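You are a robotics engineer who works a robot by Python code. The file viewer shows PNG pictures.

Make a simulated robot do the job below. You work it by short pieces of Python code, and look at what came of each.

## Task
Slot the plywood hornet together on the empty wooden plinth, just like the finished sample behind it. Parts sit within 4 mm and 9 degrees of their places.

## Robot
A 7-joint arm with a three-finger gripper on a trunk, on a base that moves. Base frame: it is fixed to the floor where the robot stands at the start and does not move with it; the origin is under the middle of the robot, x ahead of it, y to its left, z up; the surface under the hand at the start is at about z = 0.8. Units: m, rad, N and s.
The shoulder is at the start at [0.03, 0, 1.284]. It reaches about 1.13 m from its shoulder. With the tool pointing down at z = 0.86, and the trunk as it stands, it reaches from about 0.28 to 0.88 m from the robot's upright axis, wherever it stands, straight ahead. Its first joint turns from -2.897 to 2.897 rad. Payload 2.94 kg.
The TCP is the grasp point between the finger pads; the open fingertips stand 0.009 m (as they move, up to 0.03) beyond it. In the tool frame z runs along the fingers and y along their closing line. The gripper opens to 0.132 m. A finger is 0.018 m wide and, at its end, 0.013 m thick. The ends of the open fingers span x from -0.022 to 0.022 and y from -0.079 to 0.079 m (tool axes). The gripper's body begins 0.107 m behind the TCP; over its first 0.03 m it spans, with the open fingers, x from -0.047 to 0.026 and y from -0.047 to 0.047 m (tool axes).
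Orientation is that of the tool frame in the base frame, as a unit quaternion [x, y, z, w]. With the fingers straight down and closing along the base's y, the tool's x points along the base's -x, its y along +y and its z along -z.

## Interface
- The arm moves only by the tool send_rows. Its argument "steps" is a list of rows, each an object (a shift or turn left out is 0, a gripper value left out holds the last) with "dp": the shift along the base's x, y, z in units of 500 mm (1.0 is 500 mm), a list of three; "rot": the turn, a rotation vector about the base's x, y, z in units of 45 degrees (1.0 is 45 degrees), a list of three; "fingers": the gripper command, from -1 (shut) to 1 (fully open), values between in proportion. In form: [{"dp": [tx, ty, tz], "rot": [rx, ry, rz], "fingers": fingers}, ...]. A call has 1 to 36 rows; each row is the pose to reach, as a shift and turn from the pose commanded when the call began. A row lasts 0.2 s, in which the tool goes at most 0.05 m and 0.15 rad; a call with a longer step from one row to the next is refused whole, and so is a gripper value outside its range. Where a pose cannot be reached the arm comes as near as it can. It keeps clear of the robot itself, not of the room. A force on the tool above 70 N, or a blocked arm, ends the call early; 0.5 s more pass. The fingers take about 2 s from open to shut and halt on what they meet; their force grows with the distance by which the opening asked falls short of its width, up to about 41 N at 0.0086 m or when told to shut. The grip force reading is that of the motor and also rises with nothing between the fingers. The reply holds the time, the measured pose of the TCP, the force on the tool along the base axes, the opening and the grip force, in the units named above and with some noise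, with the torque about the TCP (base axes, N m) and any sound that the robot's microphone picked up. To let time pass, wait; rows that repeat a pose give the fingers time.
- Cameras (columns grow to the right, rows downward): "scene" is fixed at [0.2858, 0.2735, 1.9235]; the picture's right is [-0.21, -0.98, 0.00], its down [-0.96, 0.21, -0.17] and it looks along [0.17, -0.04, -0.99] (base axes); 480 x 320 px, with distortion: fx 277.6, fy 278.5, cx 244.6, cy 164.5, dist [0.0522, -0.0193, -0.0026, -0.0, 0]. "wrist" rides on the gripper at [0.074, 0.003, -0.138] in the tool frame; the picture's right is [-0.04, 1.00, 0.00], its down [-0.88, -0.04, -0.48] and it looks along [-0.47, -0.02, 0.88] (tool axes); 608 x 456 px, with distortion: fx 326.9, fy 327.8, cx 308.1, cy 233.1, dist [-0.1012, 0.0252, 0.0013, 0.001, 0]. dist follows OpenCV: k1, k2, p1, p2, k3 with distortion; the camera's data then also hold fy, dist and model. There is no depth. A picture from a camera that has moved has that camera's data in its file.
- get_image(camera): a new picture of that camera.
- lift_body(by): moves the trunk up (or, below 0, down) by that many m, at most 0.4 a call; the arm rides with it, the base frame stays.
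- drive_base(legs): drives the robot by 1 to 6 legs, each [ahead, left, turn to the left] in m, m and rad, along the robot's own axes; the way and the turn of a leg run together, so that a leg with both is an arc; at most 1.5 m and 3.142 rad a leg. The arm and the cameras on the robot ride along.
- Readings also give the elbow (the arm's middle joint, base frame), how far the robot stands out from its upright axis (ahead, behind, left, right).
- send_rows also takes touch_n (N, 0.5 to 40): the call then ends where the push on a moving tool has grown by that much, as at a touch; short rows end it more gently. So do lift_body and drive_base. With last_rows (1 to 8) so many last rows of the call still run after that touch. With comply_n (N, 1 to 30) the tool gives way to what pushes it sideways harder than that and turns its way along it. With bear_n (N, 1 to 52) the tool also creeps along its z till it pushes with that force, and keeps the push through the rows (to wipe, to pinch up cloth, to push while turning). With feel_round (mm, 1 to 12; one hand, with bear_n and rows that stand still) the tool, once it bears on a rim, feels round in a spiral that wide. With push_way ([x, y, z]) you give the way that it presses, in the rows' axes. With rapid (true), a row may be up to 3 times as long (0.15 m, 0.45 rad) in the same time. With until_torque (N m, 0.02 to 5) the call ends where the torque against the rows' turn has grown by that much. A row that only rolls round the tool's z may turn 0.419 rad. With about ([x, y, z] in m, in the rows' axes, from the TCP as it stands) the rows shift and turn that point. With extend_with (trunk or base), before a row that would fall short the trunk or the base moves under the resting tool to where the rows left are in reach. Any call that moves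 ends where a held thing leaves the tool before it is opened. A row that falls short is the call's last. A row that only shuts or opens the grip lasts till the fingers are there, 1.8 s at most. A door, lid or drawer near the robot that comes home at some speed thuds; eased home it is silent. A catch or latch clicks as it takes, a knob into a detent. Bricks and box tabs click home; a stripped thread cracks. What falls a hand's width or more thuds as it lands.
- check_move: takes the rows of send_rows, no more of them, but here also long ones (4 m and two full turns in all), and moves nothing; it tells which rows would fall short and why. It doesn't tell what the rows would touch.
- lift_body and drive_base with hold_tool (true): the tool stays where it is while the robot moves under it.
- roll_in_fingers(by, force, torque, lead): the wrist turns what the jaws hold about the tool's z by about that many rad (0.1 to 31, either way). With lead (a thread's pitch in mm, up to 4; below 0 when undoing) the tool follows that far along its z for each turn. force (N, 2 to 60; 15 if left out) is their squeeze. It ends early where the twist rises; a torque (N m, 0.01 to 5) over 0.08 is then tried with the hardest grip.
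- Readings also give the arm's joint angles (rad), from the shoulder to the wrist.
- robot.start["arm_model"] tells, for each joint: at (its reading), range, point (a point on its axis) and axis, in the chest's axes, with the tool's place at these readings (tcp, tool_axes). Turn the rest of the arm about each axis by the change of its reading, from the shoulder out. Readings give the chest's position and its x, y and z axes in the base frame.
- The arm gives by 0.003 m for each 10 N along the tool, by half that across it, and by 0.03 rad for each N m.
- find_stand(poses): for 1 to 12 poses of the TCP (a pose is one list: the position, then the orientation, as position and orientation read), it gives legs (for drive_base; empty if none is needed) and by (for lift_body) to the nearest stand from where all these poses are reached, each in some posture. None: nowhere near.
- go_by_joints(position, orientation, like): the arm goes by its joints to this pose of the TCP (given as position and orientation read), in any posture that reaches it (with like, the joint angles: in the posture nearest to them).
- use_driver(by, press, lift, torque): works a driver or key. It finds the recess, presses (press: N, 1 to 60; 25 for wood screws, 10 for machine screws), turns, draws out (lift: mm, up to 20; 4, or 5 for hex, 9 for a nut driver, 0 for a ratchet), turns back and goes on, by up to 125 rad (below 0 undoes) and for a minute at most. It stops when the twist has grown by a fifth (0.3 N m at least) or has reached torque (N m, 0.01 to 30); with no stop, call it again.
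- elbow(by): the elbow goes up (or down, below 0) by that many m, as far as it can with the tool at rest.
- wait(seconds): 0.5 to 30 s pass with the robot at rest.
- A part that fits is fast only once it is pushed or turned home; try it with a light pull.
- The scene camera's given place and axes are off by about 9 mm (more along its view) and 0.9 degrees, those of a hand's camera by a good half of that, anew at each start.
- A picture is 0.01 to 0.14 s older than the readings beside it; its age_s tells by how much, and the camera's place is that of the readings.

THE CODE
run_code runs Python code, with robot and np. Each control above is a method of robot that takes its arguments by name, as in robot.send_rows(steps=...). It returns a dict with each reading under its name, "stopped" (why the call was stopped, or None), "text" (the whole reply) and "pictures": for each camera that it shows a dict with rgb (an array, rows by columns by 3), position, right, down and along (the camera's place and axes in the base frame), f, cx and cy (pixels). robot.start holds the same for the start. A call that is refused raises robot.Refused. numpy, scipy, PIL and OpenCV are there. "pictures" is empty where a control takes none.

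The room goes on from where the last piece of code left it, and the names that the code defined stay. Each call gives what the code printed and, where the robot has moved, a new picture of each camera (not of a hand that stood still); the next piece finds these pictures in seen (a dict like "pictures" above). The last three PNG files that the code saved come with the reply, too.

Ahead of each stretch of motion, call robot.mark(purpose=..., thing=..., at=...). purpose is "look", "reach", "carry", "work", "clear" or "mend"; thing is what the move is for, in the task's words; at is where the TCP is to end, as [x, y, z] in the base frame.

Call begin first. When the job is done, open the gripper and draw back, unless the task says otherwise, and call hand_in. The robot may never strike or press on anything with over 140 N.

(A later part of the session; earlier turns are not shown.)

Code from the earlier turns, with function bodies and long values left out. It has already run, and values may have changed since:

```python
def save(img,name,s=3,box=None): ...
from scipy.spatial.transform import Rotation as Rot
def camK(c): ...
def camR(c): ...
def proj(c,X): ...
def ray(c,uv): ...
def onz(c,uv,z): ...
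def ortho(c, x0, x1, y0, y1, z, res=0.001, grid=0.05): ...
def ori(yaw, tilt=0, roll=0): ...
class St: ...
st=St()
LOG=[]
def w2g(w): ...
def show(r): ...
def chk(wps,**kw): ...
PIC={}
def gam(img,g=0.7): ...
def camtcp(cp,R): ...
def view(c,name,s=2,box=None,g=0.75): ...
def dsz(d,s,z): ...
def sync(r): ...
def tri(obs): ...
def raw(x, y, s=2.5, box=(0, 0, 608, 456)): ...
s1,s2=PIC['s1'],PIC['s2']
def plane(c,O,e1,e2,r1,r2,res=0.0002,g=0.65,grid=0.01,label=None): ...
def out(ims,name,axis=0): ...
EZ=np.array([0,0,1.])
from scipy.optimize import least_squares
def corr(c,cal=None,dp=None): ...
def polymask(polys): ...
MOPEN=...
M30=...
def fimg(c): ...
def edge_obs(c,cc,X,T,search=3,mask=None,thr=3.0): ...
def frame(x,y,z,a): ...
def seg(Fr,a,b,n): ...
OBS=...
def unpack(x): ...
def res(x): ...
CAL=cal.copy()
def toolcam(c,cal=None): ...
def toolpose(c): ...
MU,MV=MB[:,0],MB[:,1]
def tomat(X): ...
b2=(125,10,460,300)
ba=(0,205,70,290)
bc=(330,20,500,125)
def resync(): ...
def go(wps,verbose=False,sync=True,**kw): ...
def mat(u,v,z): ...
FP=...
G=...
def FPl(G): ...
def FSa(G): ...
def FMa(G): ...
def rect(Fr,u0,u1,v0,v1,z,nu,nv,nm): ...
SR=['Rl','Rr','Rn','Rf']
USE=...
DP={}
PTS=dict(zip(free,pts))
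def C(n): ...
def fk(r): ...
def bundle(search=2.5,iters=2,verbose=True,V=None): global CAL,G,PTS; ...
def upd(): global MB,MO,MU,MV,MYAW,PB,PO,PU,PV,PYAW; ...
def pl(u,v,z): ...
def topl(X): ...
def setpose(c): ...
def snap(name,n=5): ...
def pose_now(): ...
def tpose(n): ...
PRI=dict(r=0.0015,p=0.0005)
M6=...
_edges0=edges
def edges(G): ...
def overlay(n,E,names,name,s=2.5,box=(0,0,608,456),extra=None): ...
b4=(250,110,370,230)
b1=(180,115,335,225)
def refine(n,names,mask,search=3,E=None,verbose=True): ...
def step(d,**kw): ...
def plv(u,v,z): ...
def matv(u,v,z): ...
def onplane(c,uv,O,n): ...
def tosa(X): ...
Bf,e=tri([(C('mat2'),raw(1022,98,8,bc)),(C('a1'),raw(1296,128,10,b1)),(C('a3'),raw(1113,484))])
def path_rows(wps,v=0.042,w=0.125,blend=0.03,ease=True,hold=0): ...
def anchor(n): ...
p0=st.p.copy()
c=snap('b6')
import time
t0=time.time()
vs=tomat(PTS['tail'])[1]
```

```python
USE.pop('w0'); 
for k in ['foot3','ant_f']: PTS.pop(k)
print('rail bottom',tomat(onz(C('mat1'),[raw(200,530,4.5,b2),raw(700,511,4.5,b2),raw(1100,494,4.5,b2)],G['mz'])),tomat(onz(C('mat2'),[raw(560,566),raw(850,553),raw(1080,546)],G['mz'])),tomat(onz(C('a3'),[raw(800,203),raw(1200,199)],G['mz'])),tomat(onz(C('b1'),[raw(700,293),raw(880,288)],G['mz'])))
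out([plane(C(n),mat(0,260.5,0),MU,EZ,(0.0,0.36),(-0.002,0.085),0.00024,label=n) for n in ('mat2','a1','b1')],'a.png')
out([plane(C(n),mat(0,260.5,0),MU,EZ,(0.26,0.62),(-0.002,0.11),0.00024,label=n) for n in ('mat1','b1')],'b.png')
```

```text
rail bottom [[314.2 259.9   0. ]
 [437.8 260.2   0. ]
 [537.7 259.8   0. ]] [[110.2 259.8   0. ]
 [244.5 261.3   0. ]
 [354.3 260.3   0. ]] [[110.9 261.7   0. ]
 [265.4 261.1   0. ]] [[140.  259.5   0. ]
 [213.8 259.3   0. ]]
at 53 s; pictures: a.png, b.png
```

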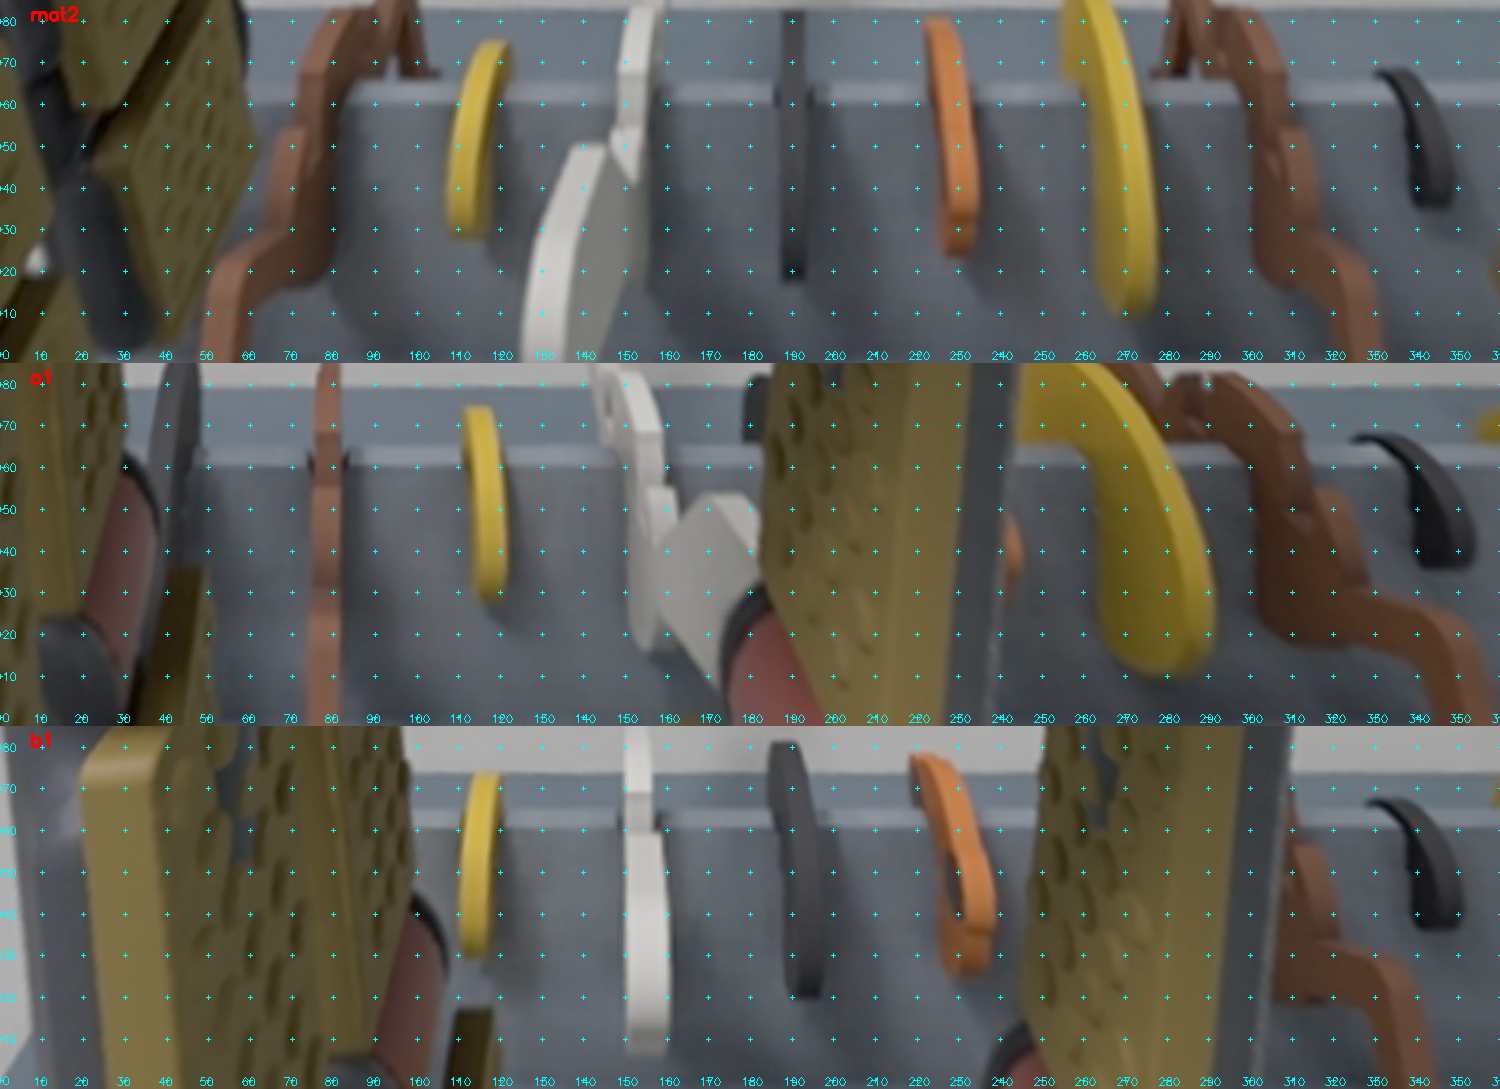

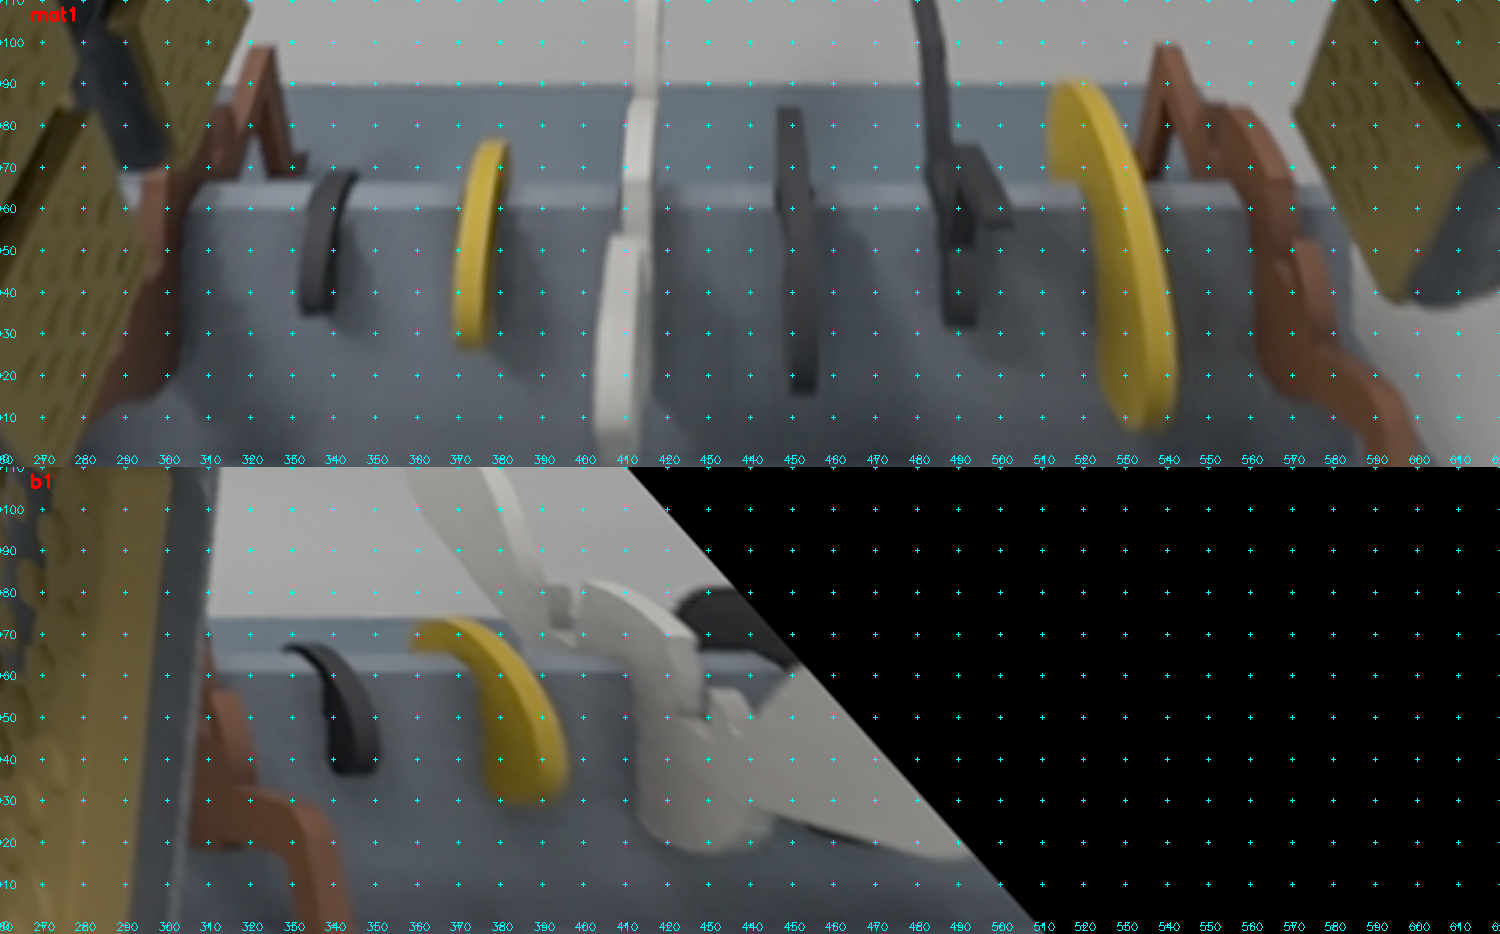

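```python
st.pa,st.Ra=pose_now()
def go(wps,verbose=False,sync=False,**kw):
    pk={k:kw.pop(k) for k in ['v','w','blend','ease','hold'] if k in kw}
    rows,p,R,g=path_rows(wps,**pk); off=st.pa-st.p
    r=robot.send_rows(steps=rows,**kw)
    st.r=r; pa,Ra=pose_now(); st.pa,st.Ra=pa,Ra; LOG.append(dict({k:v for k,v in r.items() if k!='pictures'},pa=pa,Ra=Ra,pt=p,Rt=R))
    st.g=g
    if r['stopped']:
        Q=np.array([[0]*6]+[list(np.array(x['dp'])*0.5)+list(np.array(x['rot'])*np.pi/4) for x in rows]); s=np.linspace(0,len(Q)-1,len(Q)*20)
        Qd=np.stack([np.interp(s,np.arange(len(Q)),Q[:,k]) for k in range(6)],1); k=np.argmin(np.linalg.norm((st.p+Qd[:,:3]+off-pa)*[0.2,0.2,1],axis=1))
        st.p=st.p+Qd[k,:3]; st.R=Rot.from_rotvec(Qd[k,3:])*st.R
        print('STOP:',r['stopped'][:75])
    else:
        st.p,st.R=p,R
    extra=[l for l in r['text'].split('\n') if l.split(':')[0] not in KNOWN and not l.startswith('stopped in')]
    if verbose: print(r['text'])
    print('t',r['t'],'n',len(rows),'p',np.round(pa,4),'F',r['ft_force'],'T',r['ft_torque'],'w',r['grip_width'],'gf',r['grasp_force'],'| err mm',np.round((pa-st.p)*1000,1),'deg',np.round((Ra*st.R.inv()).as_rotvec(degrees=True),2),extra if extra else '')
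    return r
KNOWN=set(st.r.keys())
def anchor(n): st.p,st.R=tpose(n); st.pa,st.Ra=st.p.copy(),st.R
robot.mark(purpose='clear',thing='second stand',at=(st.p+[0,0,0.05]).tolist())
r=go([(None,None,w2g(0.018))],ease=False)
st.p,st.R=st.pa.copy(),st.Ra
p0=st.p.copy(); tgt=mat(395,111,88)
robot.mark(purpose='reach',thing='spine',at=mat(395,111,40).tolist())
r=go([(p0+[0,0,0.075],None,None),(tgt+[0,0,0.03]+matv(-15,0,0),ori(MYAW+90),w2g(0.026)),(tgt,None,None)],blend=[0.03,0.03],v=[0.035,0.045,0.02],w=0.14)
c=snap('c1'); refine('c1',['Mn','Ml','Mf'],M30); print(tomat(tpose('c1')[0]),(tpose('c1')[1]*ori(MYAW+90).inv()).as_rotvec(degrees=True).round(2)); view(c,'a.png',2.5)
```

```text
t 53.6 n 1 p [0.401  0.5161 0.874 ] F [0.2, -0.1, 0.0] T [0.02, 0.01, 0.03] w 0.0178 gf 0.1 | err mm [ 1.2  0.2 -0.9] deg [-0.01  0.12  0.41] ['mean force: [0.75, -0.49, 0.39]']
t 57.5 n 17 p [0.6172 0.0697 0.8941] F [0.1, -0.9, -0.1] T [0.04, 0.02, 0.01] w 0.0259 gf 0.2 | err mm [-0.1 -0.4 -0.6] deg [-0.14  0.13 -0.3 ] 
refine c1 46 rms px 0.15 [-0.02 -0.14  0.14] [ 1.14  0.18 -0.92]
[395.5 112.1  86.4] [-0.17 -0.01 -0.17]
at 57 s; pictures: scene, wrist, a.png
```

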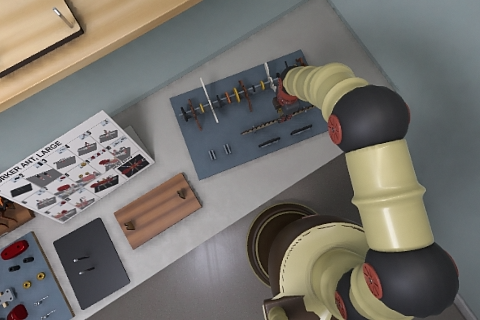

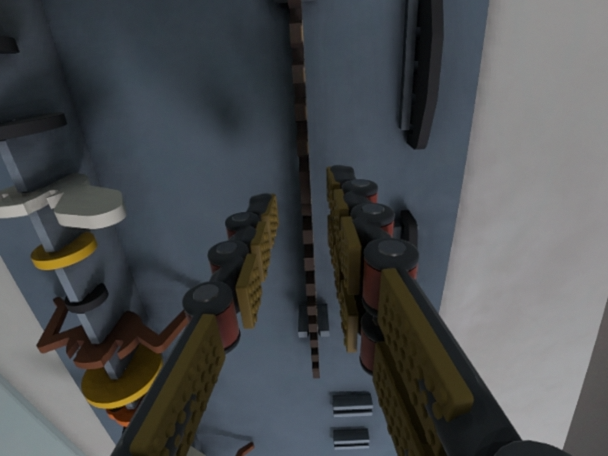

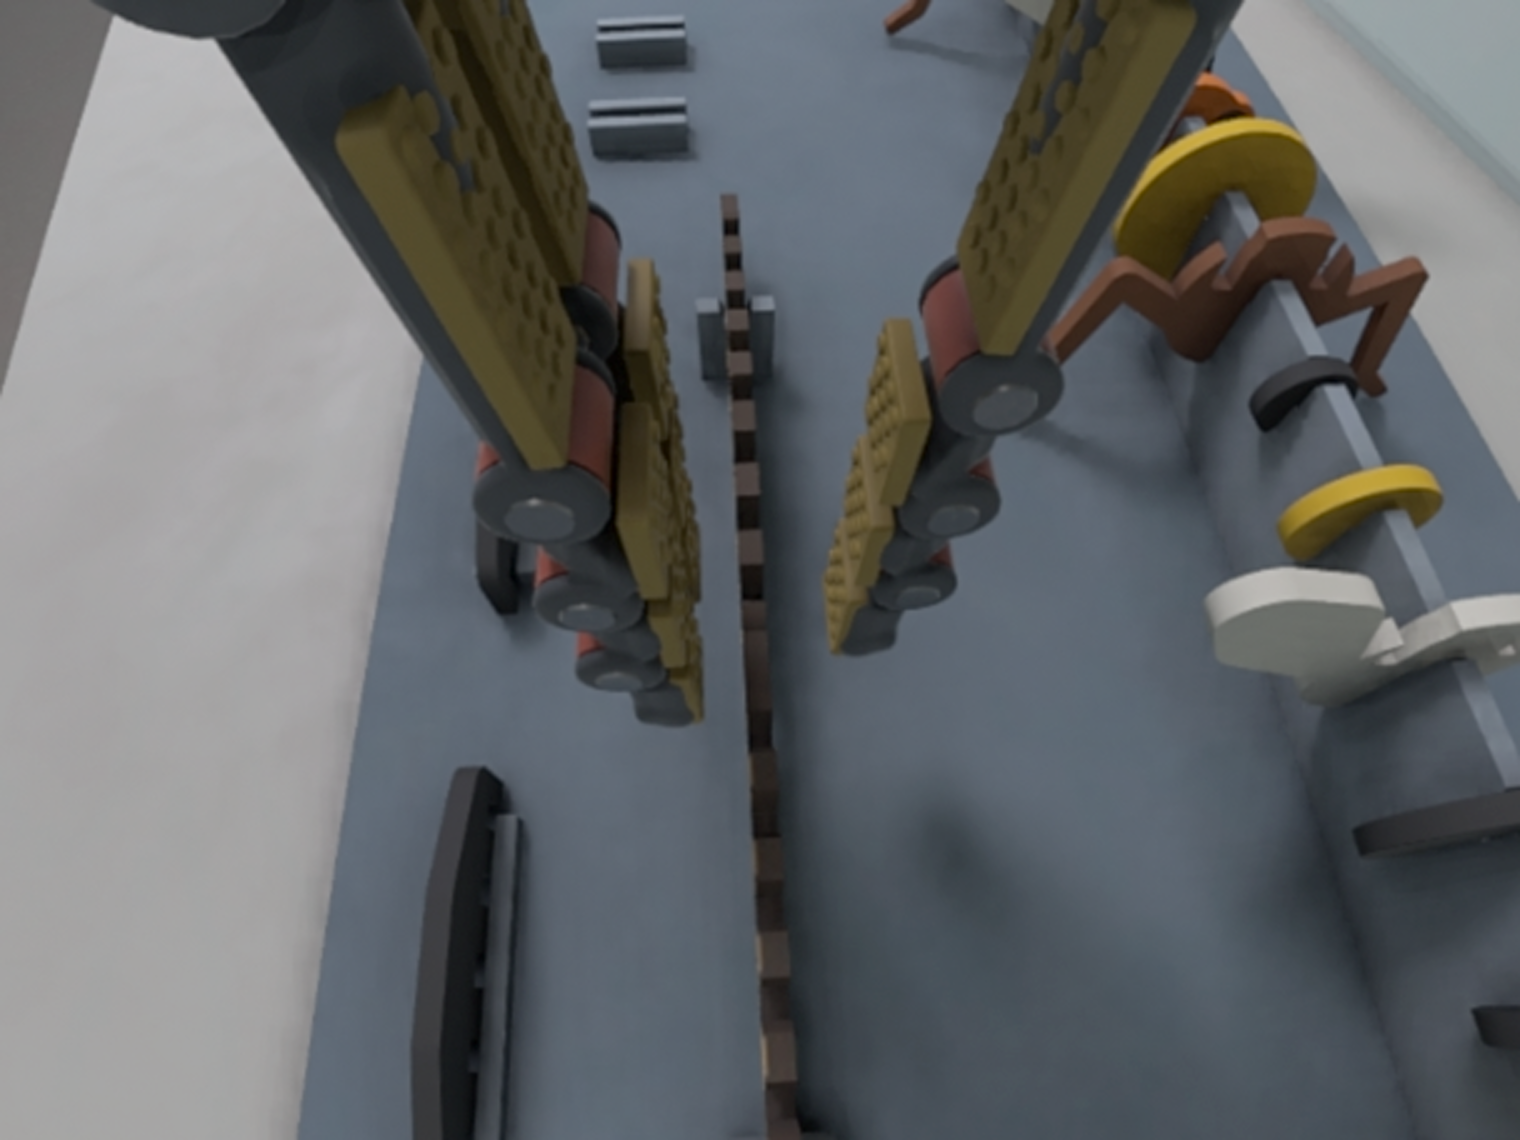

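```python
G.update(ku=0.3916,kv=0.111,kz=0.0276,ka=0.0,kp=0.018,k1=-0.137,k9=0.0255,k14=0.1245,kw=0.0064,rv=0.2635,rz=0.0605,rt=0.006)
def slots(G): return np.r_[G['k1']+G['kp']*np.arange(8),G['k9']+G['kp']*np.arange(5),G['k14']+G['kp']*np.arange(2)]
TOOTH={0:13.7,1:15.7,2:18.1,3:20,4:20,5:18.1,6:15.7,8:17.5,9:17.5,10:17.5,11:17.5,12:15.5,13:15}
HSL=[11.5,14,16.5,19,20,19,16.5,14,16,17.5,17.5,17.5,16,15,14]
def cat(L): return np.concatenate([l[0] for l in L]),np.concatenate([l[1] for l in L])
def spine_edges(F,G,nm):
    E={}; U=slots(G); a=G['kw']/2
    for i,u in enumerate(U):
        h=HSL[i]/1000
        E[nm+'v%d'%(i+1)]=cat([seg(F,(u+s*a,-0.003,0.003),(u+s*a,-0.003,h-0.005),2) for s in (-1,1)])
        E[nm+'b%d'%(i+1)]=seg(F,(u-0.001,-0.003,0),(u+0.001,-0.003,0),2)
    for s,k in ((-1,'n'),(1,'f')):
        for i,h in TOOTH.items():
            u=(U[i]+U[i+1])/2; E[nm+k+'%d'%(i+1)]=seg(F,(u-0.002,s*0.003,h/1000),(u+0.002,s*0.003,h/1000),2)
    return E
def FSpM(G):
    O,Bm=FMa(G); return O+Bm@[G['ku'],G['kv'],G['kz']],frame(0,0,0,G['ma']+G['ka'])[1]
RU=42+37.15*np.arange(15)
def rail_edges(G):
    F=FMa(G); E={}
    for i in range(14):
        for s,k in ((-1,'n'),(1,'f')):
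            E['r'+k+'%d'%(i+1)]=seg(F,((RU[i]+11)/1000,G['rv']+s*G['rt']/2,G['rz']),((RU[i+1]-11)/1000,G['rv']+s*G['rt']/2,G['rz']),4)
    return E
def edges(G):
    E=_edges0(G); E.update(rect(FMa(G),0,G['mL'],0,G['mW'],-G['mt'],60,36,'Mb')); E.update(spine_edges(FSpM(G),G,'k')); E.update(rail_edges(G)); return E
def N(p,idx): return [p+str(i) for i in idx]
T_=[i+1 for i in TOOTH]
USE['mat1']=(MOPEN,['Mr','Mf']+N('kv',[1,4,5,6,7,8,9,10,11,12,13,14,15])+N('kb',[1,4,5,6,7,8,9,10,11,12,13,14,15])+N('rn',[8,9,10,11,12,13])+N('rf',[9,10,11,12]))
USE['mat2']=(MOPEN,['Ml','Mf']+N('kv',[1,4,5,6,7,8,9,10])+N('kb',[1,4,5,6,7,8,9,10])+N('rn',range(2,9))+N('rf',[3,4,5,6]))
USE['b1']=(M30,['Mn','Ml','Mf','Pr']+N('kv',[1,4,5,6,7])+N('kb',[1,4,5,6,7])+N('rn',[3,4,5,6,9])+N('rf',[3,4,5,9]))
USE['a1']=(M30,['Mn','Ml','Mf','Pr','Pf']+SR+N('rn',[1,2,3,9])+N('rf',[1,2,3,9]))
USE['c1']=(M30,['Mn','Mf']+N('kn',T_)+N('kf',T_)+N('rn',[8,9,10,11])+N('rf',[8,9,10,11]))
bc1=(300,355,400,456)
view(PIC['c1'],'b.png',12,bc1,0.6)
E=edges(G); overlay('c1',E,USE['c1'][1],'a.png',extra=[np.array([PTS[k] for k in ('hA','foot1','tail')])])
overlay('mat1',E,USE['mat1'][1],'c.png',3.3,(130,10,590,260))
```

```text
at 57 s; pictures: b.png, a.png, c.png
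```

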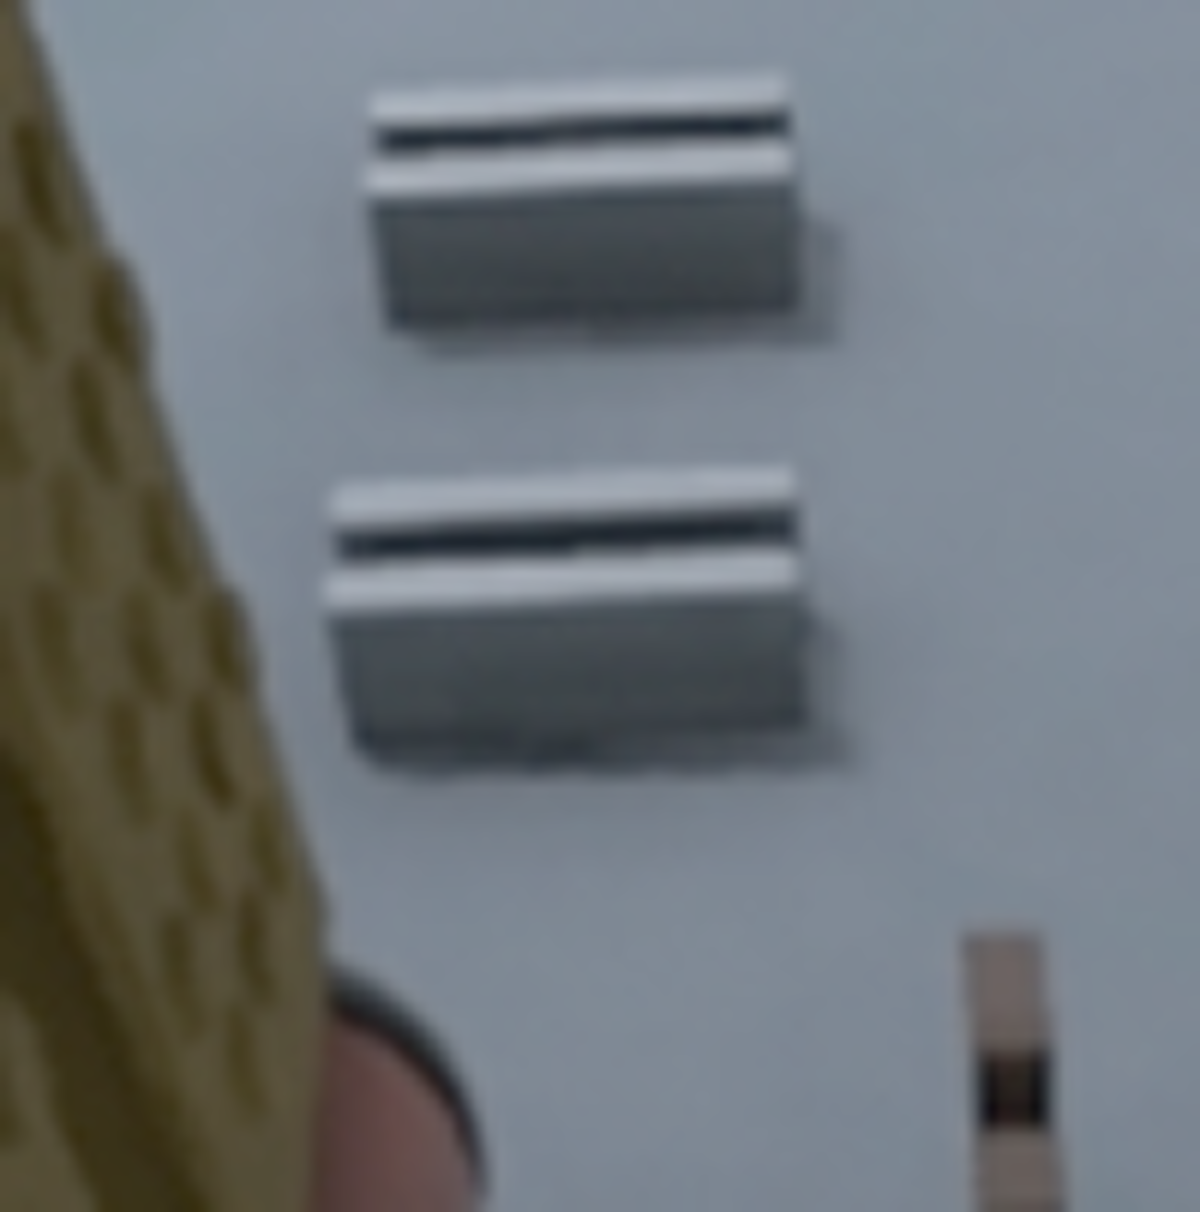

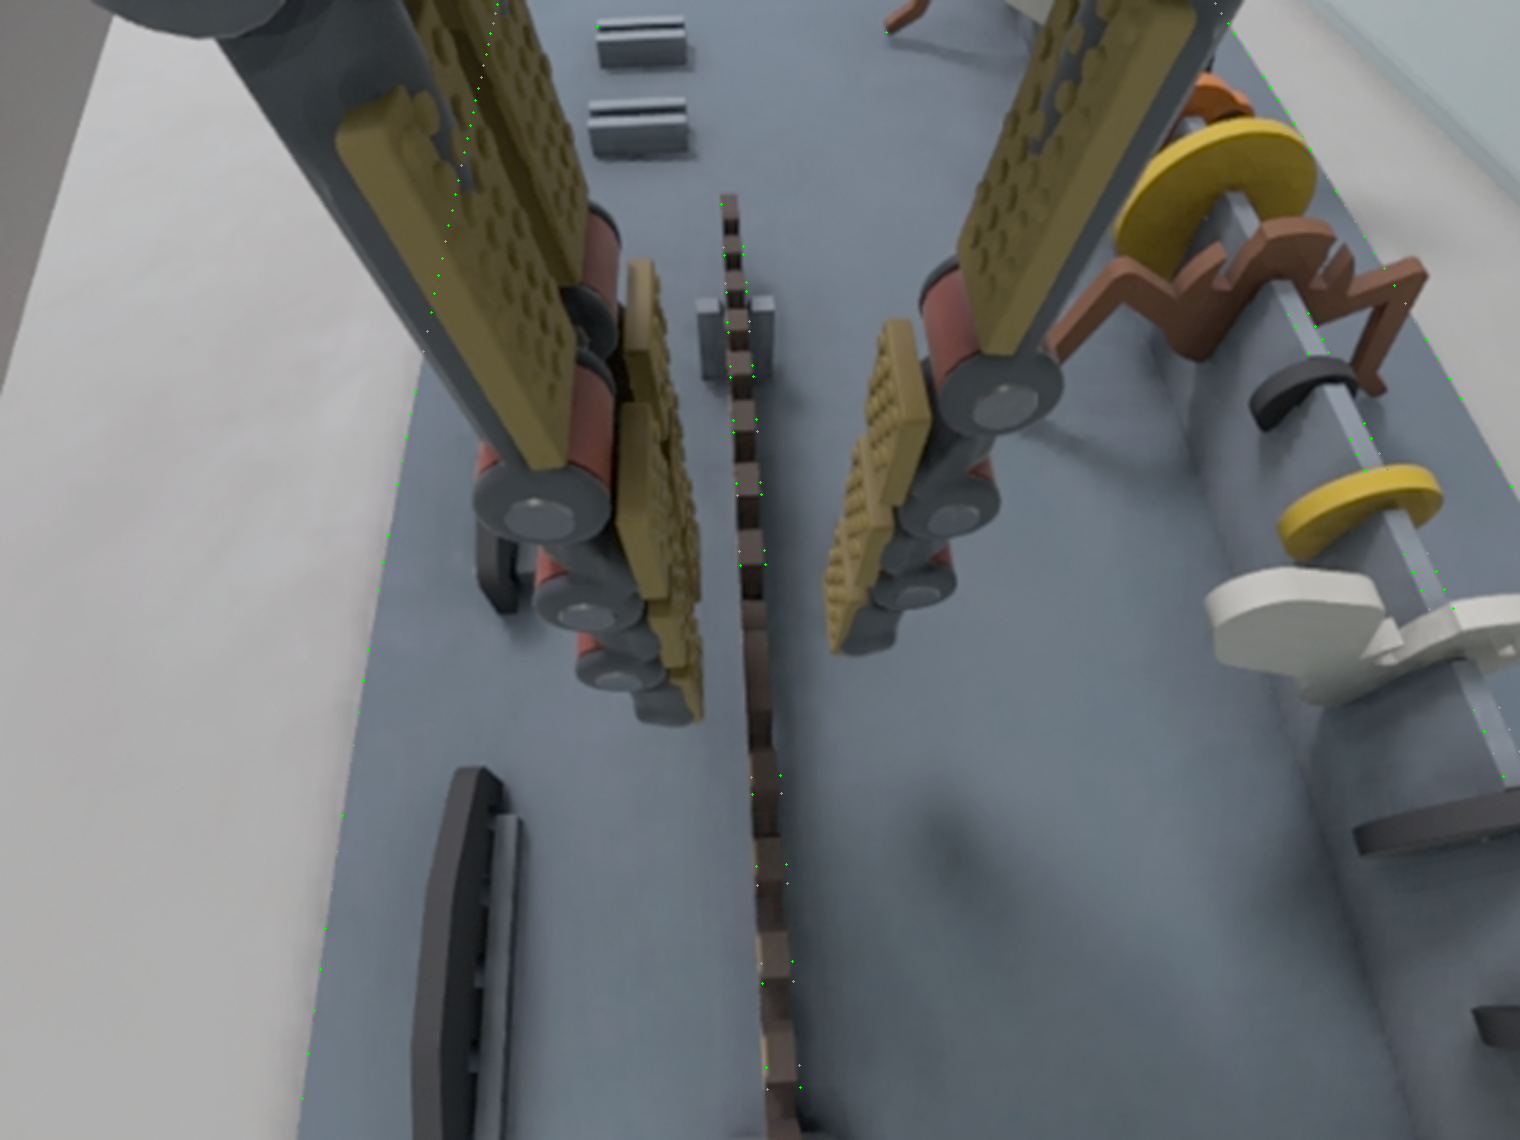

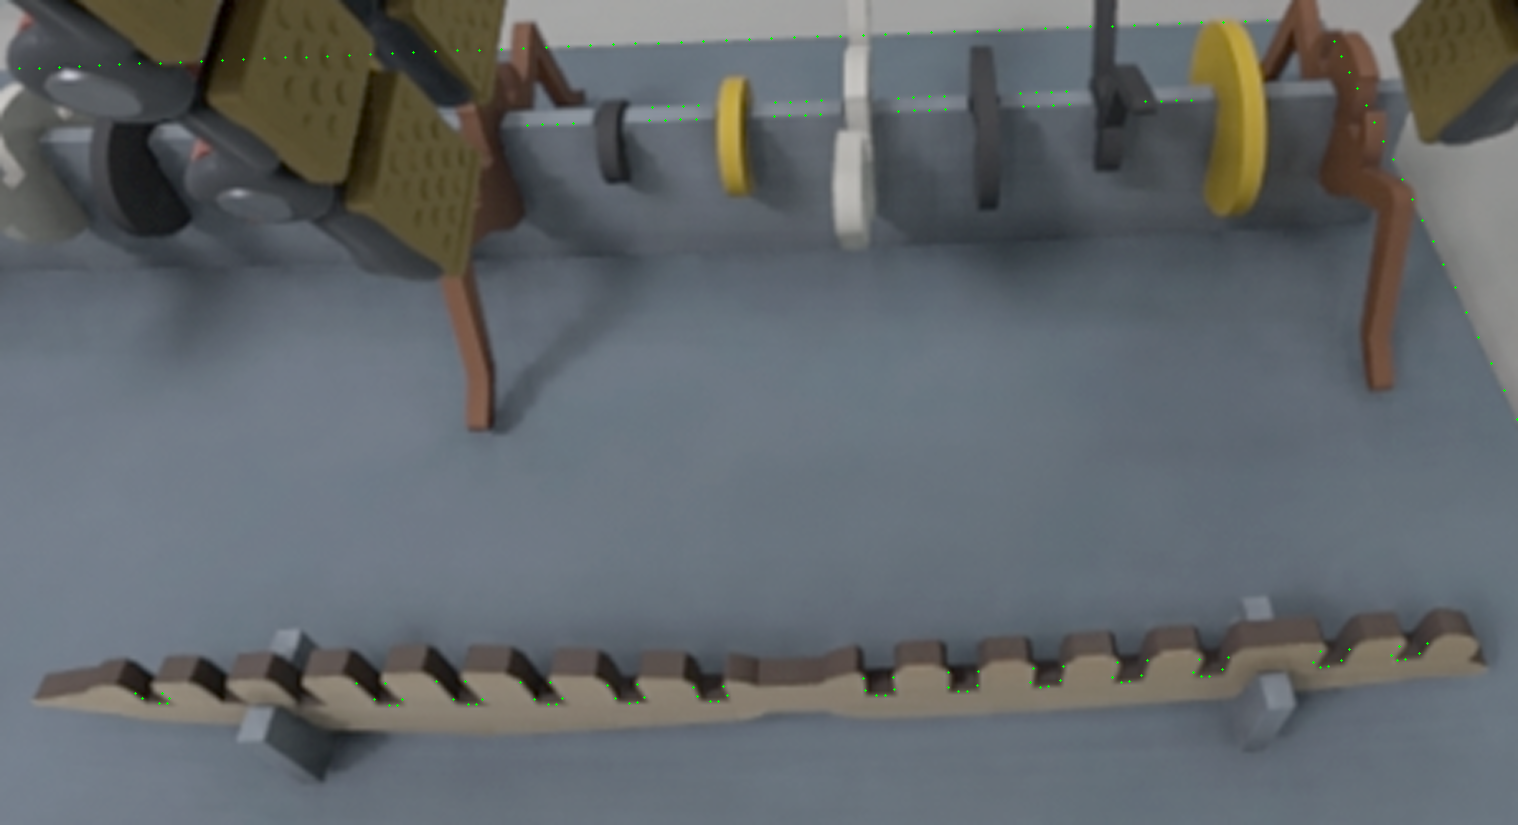

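```python
OBS['hA']['c1']=raw(371,95,12,bc1); OBS['foot1']['c1']=raw(888,30)
OBS['hAf']={'c1':raw(785,72,12,bc1),'a1':raw(146,400,10,b1),'b1':raw(492,669),'b3':raw(1263,401)}; PTS['hAf']=mat(76.5,95.5,13.5)
OBS['hB']={'c1':raw(332,486,12,bc1),'a1':raw(1033,866,10,b1),'mat2':raw(999,715,8,bc),'b1':raw(718,797),'a3':raw(1010,745)}; PTS['hB']=mat(142,55.5,13.5)
OBS['hBf']={'c1':raw(792,466,12,bc1),'a1':raw(961,360,10,b1),'a3':raw(982,590),'b1':raw(714,660)}; PTS['hBf']=mat(142,95.5,13.5)
def bundle(search=2.5,iters=2,verbose=True,V=None,fix=()):
    global CAL,G,PTS
    V=list(USE) if V is None else V; keys=[k for k in G if k not in fix and k not in('hA','hB','hv','hz','hw','hl')]; pk=list(PTS)
    rob=lambda r: r/(1+r*r/4)**0.25
    for it in range(iters):
        E=edges(G); O={}
        for v in V:
            o=[]
            for e in USE[v][1]:
                uv,n,ok=edge_obs(PIC[v],C(v),*E[e],search=search,mask=USE[v][0],thr=4)
                if ok.any(): o.append((e,ok,uv[ok],n[ok]))
            O[v]=([(e,ok) for e,ok,_,_ in o],np.concatenate([a[2] for a in o]),np.concatenate([a[3] for a in o]),[(i,OBS[k][v]) for i,k in enumerate(pk) if v in OBS[k]])
        G0=dict(G); cache={}; nv=6+6*len(V)
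        def un(x): return x[:6],x[6:nv].reshape(-1,6),dict(G0,**dict(zip(keys,x[nv:nv+len(keys)]))),x[nv+len(keys):].reshape(-1,3)
        def res(x,parts=False):
            cal,dps,g,pts=un(x); kg=x[nv:nv+len(keys)].tobytes()
            if kg not in cache:
                if len(cache)>300: cache.clear()
                E=edges(g); cache[kg]={v:np.concatenate([E[e][0][ok] for e,ok in O[v][0]]) for v in V}
            r={}
            for j,v in enumerate(V):
                X=cache[kg][v]; ii=[i for i,_ in O[v][3]]; key=(v,kg,cal.tobytes(),dps[j].tobytes(),pts[ii].tobytes())
                if key not in cache2:
                    if len(cache2)>20000: cache2.clear()
                    uv=proj(corr(PIC[v],cal,dps[j]),np.concatenate([X,pts[ii]]))
                    cache2[key]=(rob(((uv[:len(X)]-O[v][1])*O[v][2]).sum(1)/0.45),rob(((uv[len(X):]-np.array([u for _,u in O[v][3]]).reshape(-1,2))/0.4).ravel()))
                r[v],r[v+'p']=cache2[key]
            t=toolcam(s1,cal); a=g['fw']/2
            Fm={'th_l':(-a,-g['fy']),'th_r':(a,-g['fy']),'ff_l':(-.013-a,g['fy']),'ff_r':(-.013+a,g['fy']),'nf_l':(.013-a,g['fy']),'nf_r':(.013+a,g['fy'])}
            r['fing']=np.r_[((proj(t,np.array([[*Fm[k],g['fz']] for k in Fm]))-np.array([FP[k] for k in Fm]))/0.4).ravel(),(g['fy']-0.066)/0.001]
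            r['prior']=np.r_[cal[:3]/0.007,cal[3:]/[0.004,0.004,0.007],(dps[:,:3]/PRI['r']).ravel(),(dps[:,3:]/PRI['p']).ravel(),[(g[k]-G0[k])/0.01 for k in keys]]
            return r if parts else np.concatenate(list(r.values()))
        cache2={}
        x0=np.r_[CAL,np.concatenate([DP.get(v,np.zeros(6)) for v in V]),[G[k] for k in keys],np.concatenate([PTS[k] for k in pk])]
        sol=least_squares(res,x0,x_scale=0.001,max_nfev=10)
        CAL,dps,G,pp=un(sol.x); PTS=dict(zip(pk,pp))
        for v,d in zip(V,dps): DP[v]=d
    upd()
    if verbose:
        sd=np.sqrt(np.diag(np.linalg.inv(sol.jac.T@sol.jac))); rr=res(sol.x,True)
        print('cal',np.degrees(CAL[:3]).round(3),(CAL[3:]*1000).round(2),'sd',np.degrees(sd[:3]).round(3),(sd[3:6]*1000).round(2),'cam in tool',(toolcam(s1)['position']*1000).round(1))
        print({k:round(float(G[k]),5) for k in keys})
        for v in V: print(v,np.degrees(DP[v][:3]).round(2),(DP[v][3:]*1000).round(2),'rms',round(float(np.sqrt(np.mean(rr[v]**2)))*.45,2),np.round(rr[v+'p']*.4,1).tolist())
        print('fing',rr['fing'].round(1))
t0=time.time(); bundle(2.5,3); print(time.time()-t0)
E=edges(G); overlay('c1',E,USE['c1'][1],'a.png',extra=[np.array([PTS[k] for k in ('hA','foot1','tail')])])
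print(tomat(tpose('c1')[0]))
```

```text
cal [ 0.034 -0.1    0.312] [3.47 0.05 9.31] sd [0.041 0.034 0.031] [0.14 0.53 0.76] cam in tool [  68.9    6.3 -129.4]
{'px': 0.36521, 'py': 0.61952, 'pa': 0.34164, 'sx': 0.46553, 'sy': 1.25808, 'sa': 0.34868, 'pz': 0.82501, 'L': 0.29991, 'W': 0.15979, 'us': 0.11005, 'sl': 0.03668, 'sw': 0.00637, 'mx': 0.44561, 'my': 0.44229, 'ma': 0.15673, 'mz': 0.80812, 'mL': 0.59995, 'mW': 0.37014, 'fz': 0.00497, 'fy': 0.06577, 'fw': 0.01759, 'mt': 0.00584, 'ku': 0.39006, 'kv': 0.11012, 'kz': 0.02788, 'ka': 0.0007, 'kp': 0.01799, 'k1': -0.13712, 'k9': 0.0248, 'k14': 0.12374, 'kw': 0.00634, 'rv': 0.2596, 'rz': 0.0618, 'rt': 0.00609}
mat1 [ 0.01 -0.02  0.04] [-0.27  0.08  0.16] rms 0.17 [0.2, 0.0, -0.1, 0.1]
mat2 [-0.04 -0.01  0.02] [-0.64  0.26  0.14] rms 0.13 [-0.3, -0.0, -0.4, 0.1, 0.2, -1.2, 0.1, -0.3, -0.1, -0.0, 0.1, 0.1]
s0 [-0.04 -0.07  0.08] [ 0.27 -0.23  0.63] rms 0.11 [-0.0, 0.1, 0.5, 0.1, 0.1, 0.2, 0.0, -0.3, -0.0, 0.0, 0.0, -0.0]
s1 [0.15 0.   0.05] [-0.06  0.47  0.61] rms 0.41 [0.0, -0.1, -0.3, 0.8, -0.1, 0.3, -0.1, 0.2, -0.1, 0.2, 0.1, -0.3, -0.1, 0.3, 0.1, -0.3, 0.0, -0.2]
s2 [ 0.01  0.05 -0.1 ] [-0.1  -0.73 -0.65] rms 0.67 [-0.3, 0.0, 0.1, 0.3, -0.0, -0.0, 0.0, 0.0, -0.1, -0.4, -0.1, -0.4, -0.1, -0.3, -0.0, -0.2, 0.0, 0.5, -0.1, -0.3, 0.0, 0.3, 0.0, 0.2]
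p1 [0.04 0.1  0.03] [-0.31  0.03  0.34] rms 0.13 [-0.2, -0.1, 0.3, 0.3, 0.7, 0.2]
a1 [ 0.02 -0.01 -0.03] [ 0.02 -0.33  0.35] rms 0.21 [0.1, -0.0, -0.0, 0.5, -0.2, 0.1, -0.0, 0.5, -0.0, -0.1, 0.1, -0.1, -0.1, -0.1, -0.1, 0.1, -0.4, -0.2]
a2 [0.02 0.   0.02] [-0.17  0.63 -0.45] rms 0.13 []
a3 [-0.04  0.02 -0.03] [ 0.73 -0.42 -0.38] rms 0.12 [0.2, -0.5, 0.0, 0.2, 0.1, 0.2, -0.2, 0.1, 0.3, 0.2]
a4 [ 0.02  0.01 -0.02] [0.07 0.89 0.44] rms 0.14 [-0.4, 0.0, 0.0, -0.1]
b1 [-0.03 -0.01  0.  ] [ 0.24 -0.07 -0.47] rms 0.18 [0.1, 0.3, -0.1, -0.3, -0.2, 0.2, 0.1, -0.3, 0.1, -0.0, 0.4, -0.3, 0.1, -0.0]
b2 [-0.   -0.04  0.02] [-0.19 -0.07 -0.02] rms 0.09 []
b3 [-0.   -0.04 -0.09] [ 0.27 -0.07 -0.1 ] rms 0.36 [-0.1, -0.5, -1.0, 1.1, 0.0, 0.3]
a5 [-0.01 -0.03 -0.04] [-0.15  0.    0.15] rms 0.12 []
c1 [-0.08 -0.09  0.12] [ 0.29 -0.46 -0.75] rms 0.33 [0.5, 0.2, 0.1, -0.4, 0.2, -0.2, -0.0, -0.3, 0.1, -0.1]
fing [-0.1 -0.5 -0.1 -0.   0.6  0.4  0.1  0.2 -0.   0.2 -0.6 -0.2 -0.2]
18.461462020874023
[395.5 111.6  85.1]
at 57 s; pictures: a.png
```

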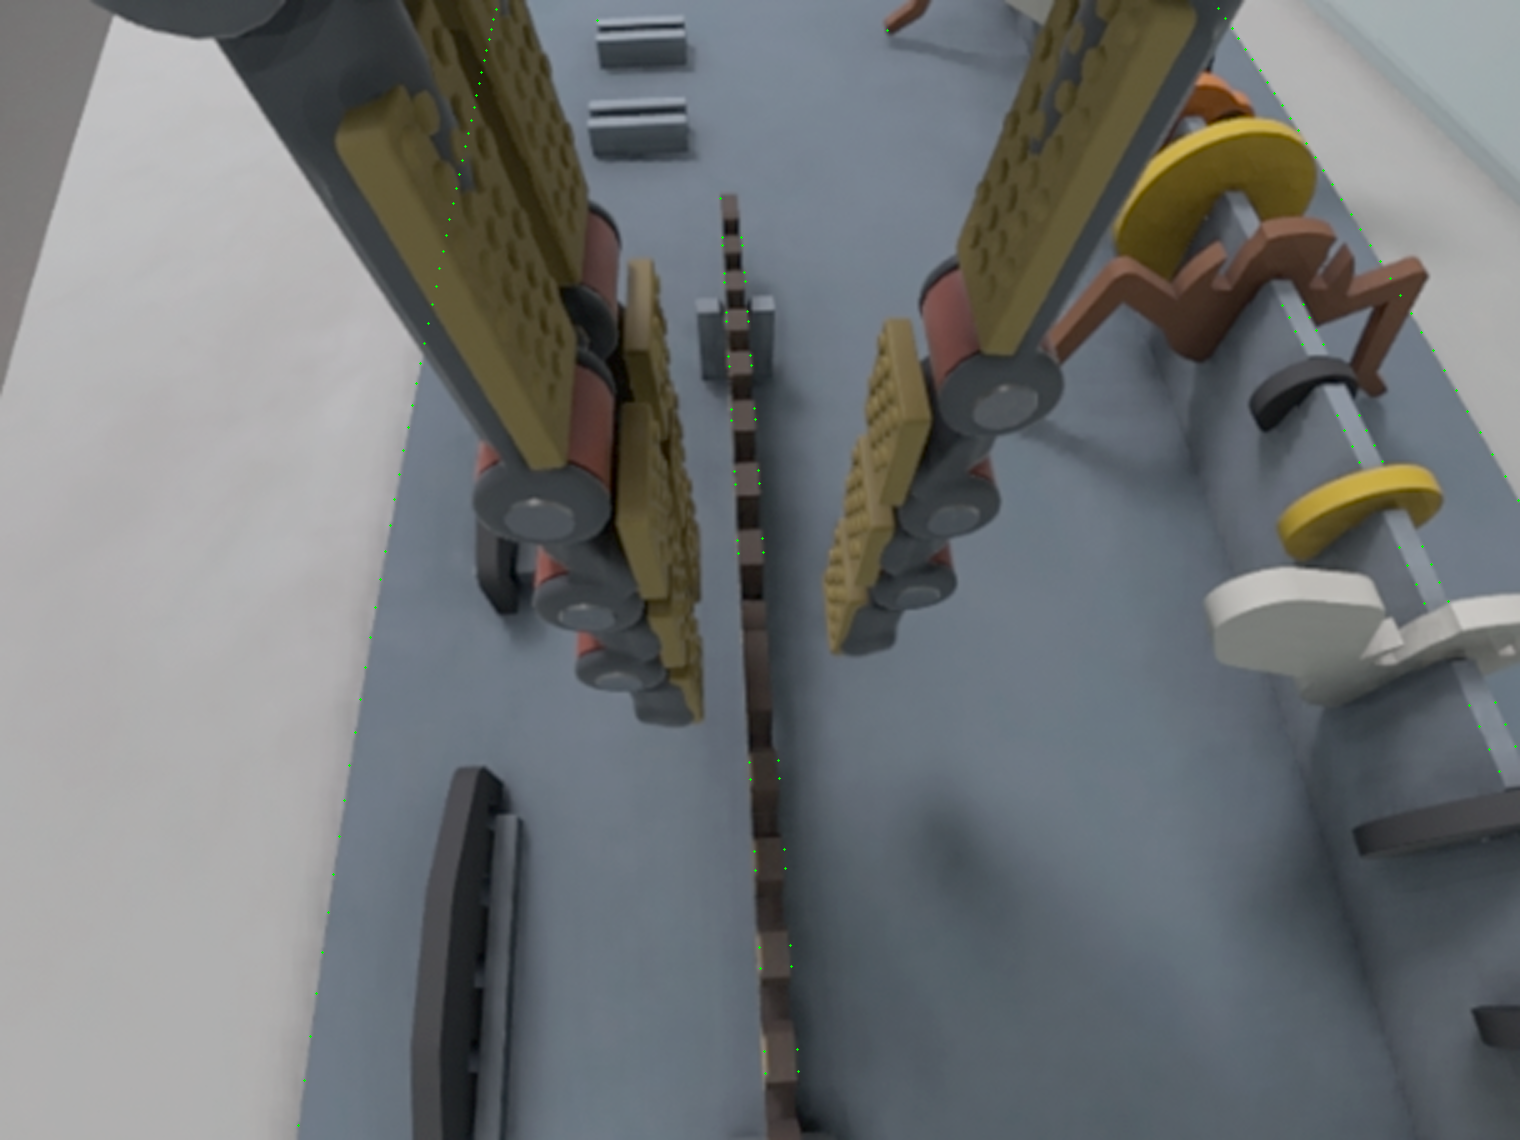

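```python
G['ku']+=G['k1']+0.137; G.update(k1=-0.137,k9=0.025,k14=0.124,kp=0.018); RU=41+37.*np.arange(15)
anchor('c1')
r=go([(mat(395.5,110.1,60),ori(MYAW+90.04),w2g(0.016)),(mat(395.5,110.1,39),None,None)],v=0.016,blend=0.01)
r=go([(None,None,-1)],ease=False)
c=snap('c2'); E=edges(G); refine('c2',['Mn','Mf']+N('rn',[8,9,10,11])+N('rf',[8,9,10,11]),M6); print(tomat(tpose('c2')[0]),(tpose('c2')[1]*ori(MYAW+90).inv()).as_rotvec(degrees=True).round(2))
overlay('c2',E,USE['c1'][1],'a.png',extra=[np.array([PTS[k] for k in ('hA','hB','hBf','hAf','foot1','foot2','tail')])])
```

```text
t 59.1 n 6 p [0.6149 0.0681 0.8477] F [0.9, 0.3, -0.6] T [-0.03, -0.02, 0.04] w 0.0163 gf 0.0 | err mm [-1.2 -0.8  0.6] deg [ 0.17  0.16 -0.25] 
t 60.6 n 1 p [0.6157 0.0682 0.8476] F [-0.1, -0.3, 0.2] T [0.02, 0.03, 0.07] w 0.0061 gf 40.0 | err mm [-0.4 -0.7  0.5] deg [ 0.2   0.2  -0.29] ['mean force: [-0.01, 0.07, 0.01]']
refine c2 40 rms px 0.14 [-0.02  0.    0.15] [0.68 0.11 0.01]
[396.1 110.1  39.4] [ 0.18  0.21 -0.1 ]
at 61 s; pictures: scene, wrist, a.png
```

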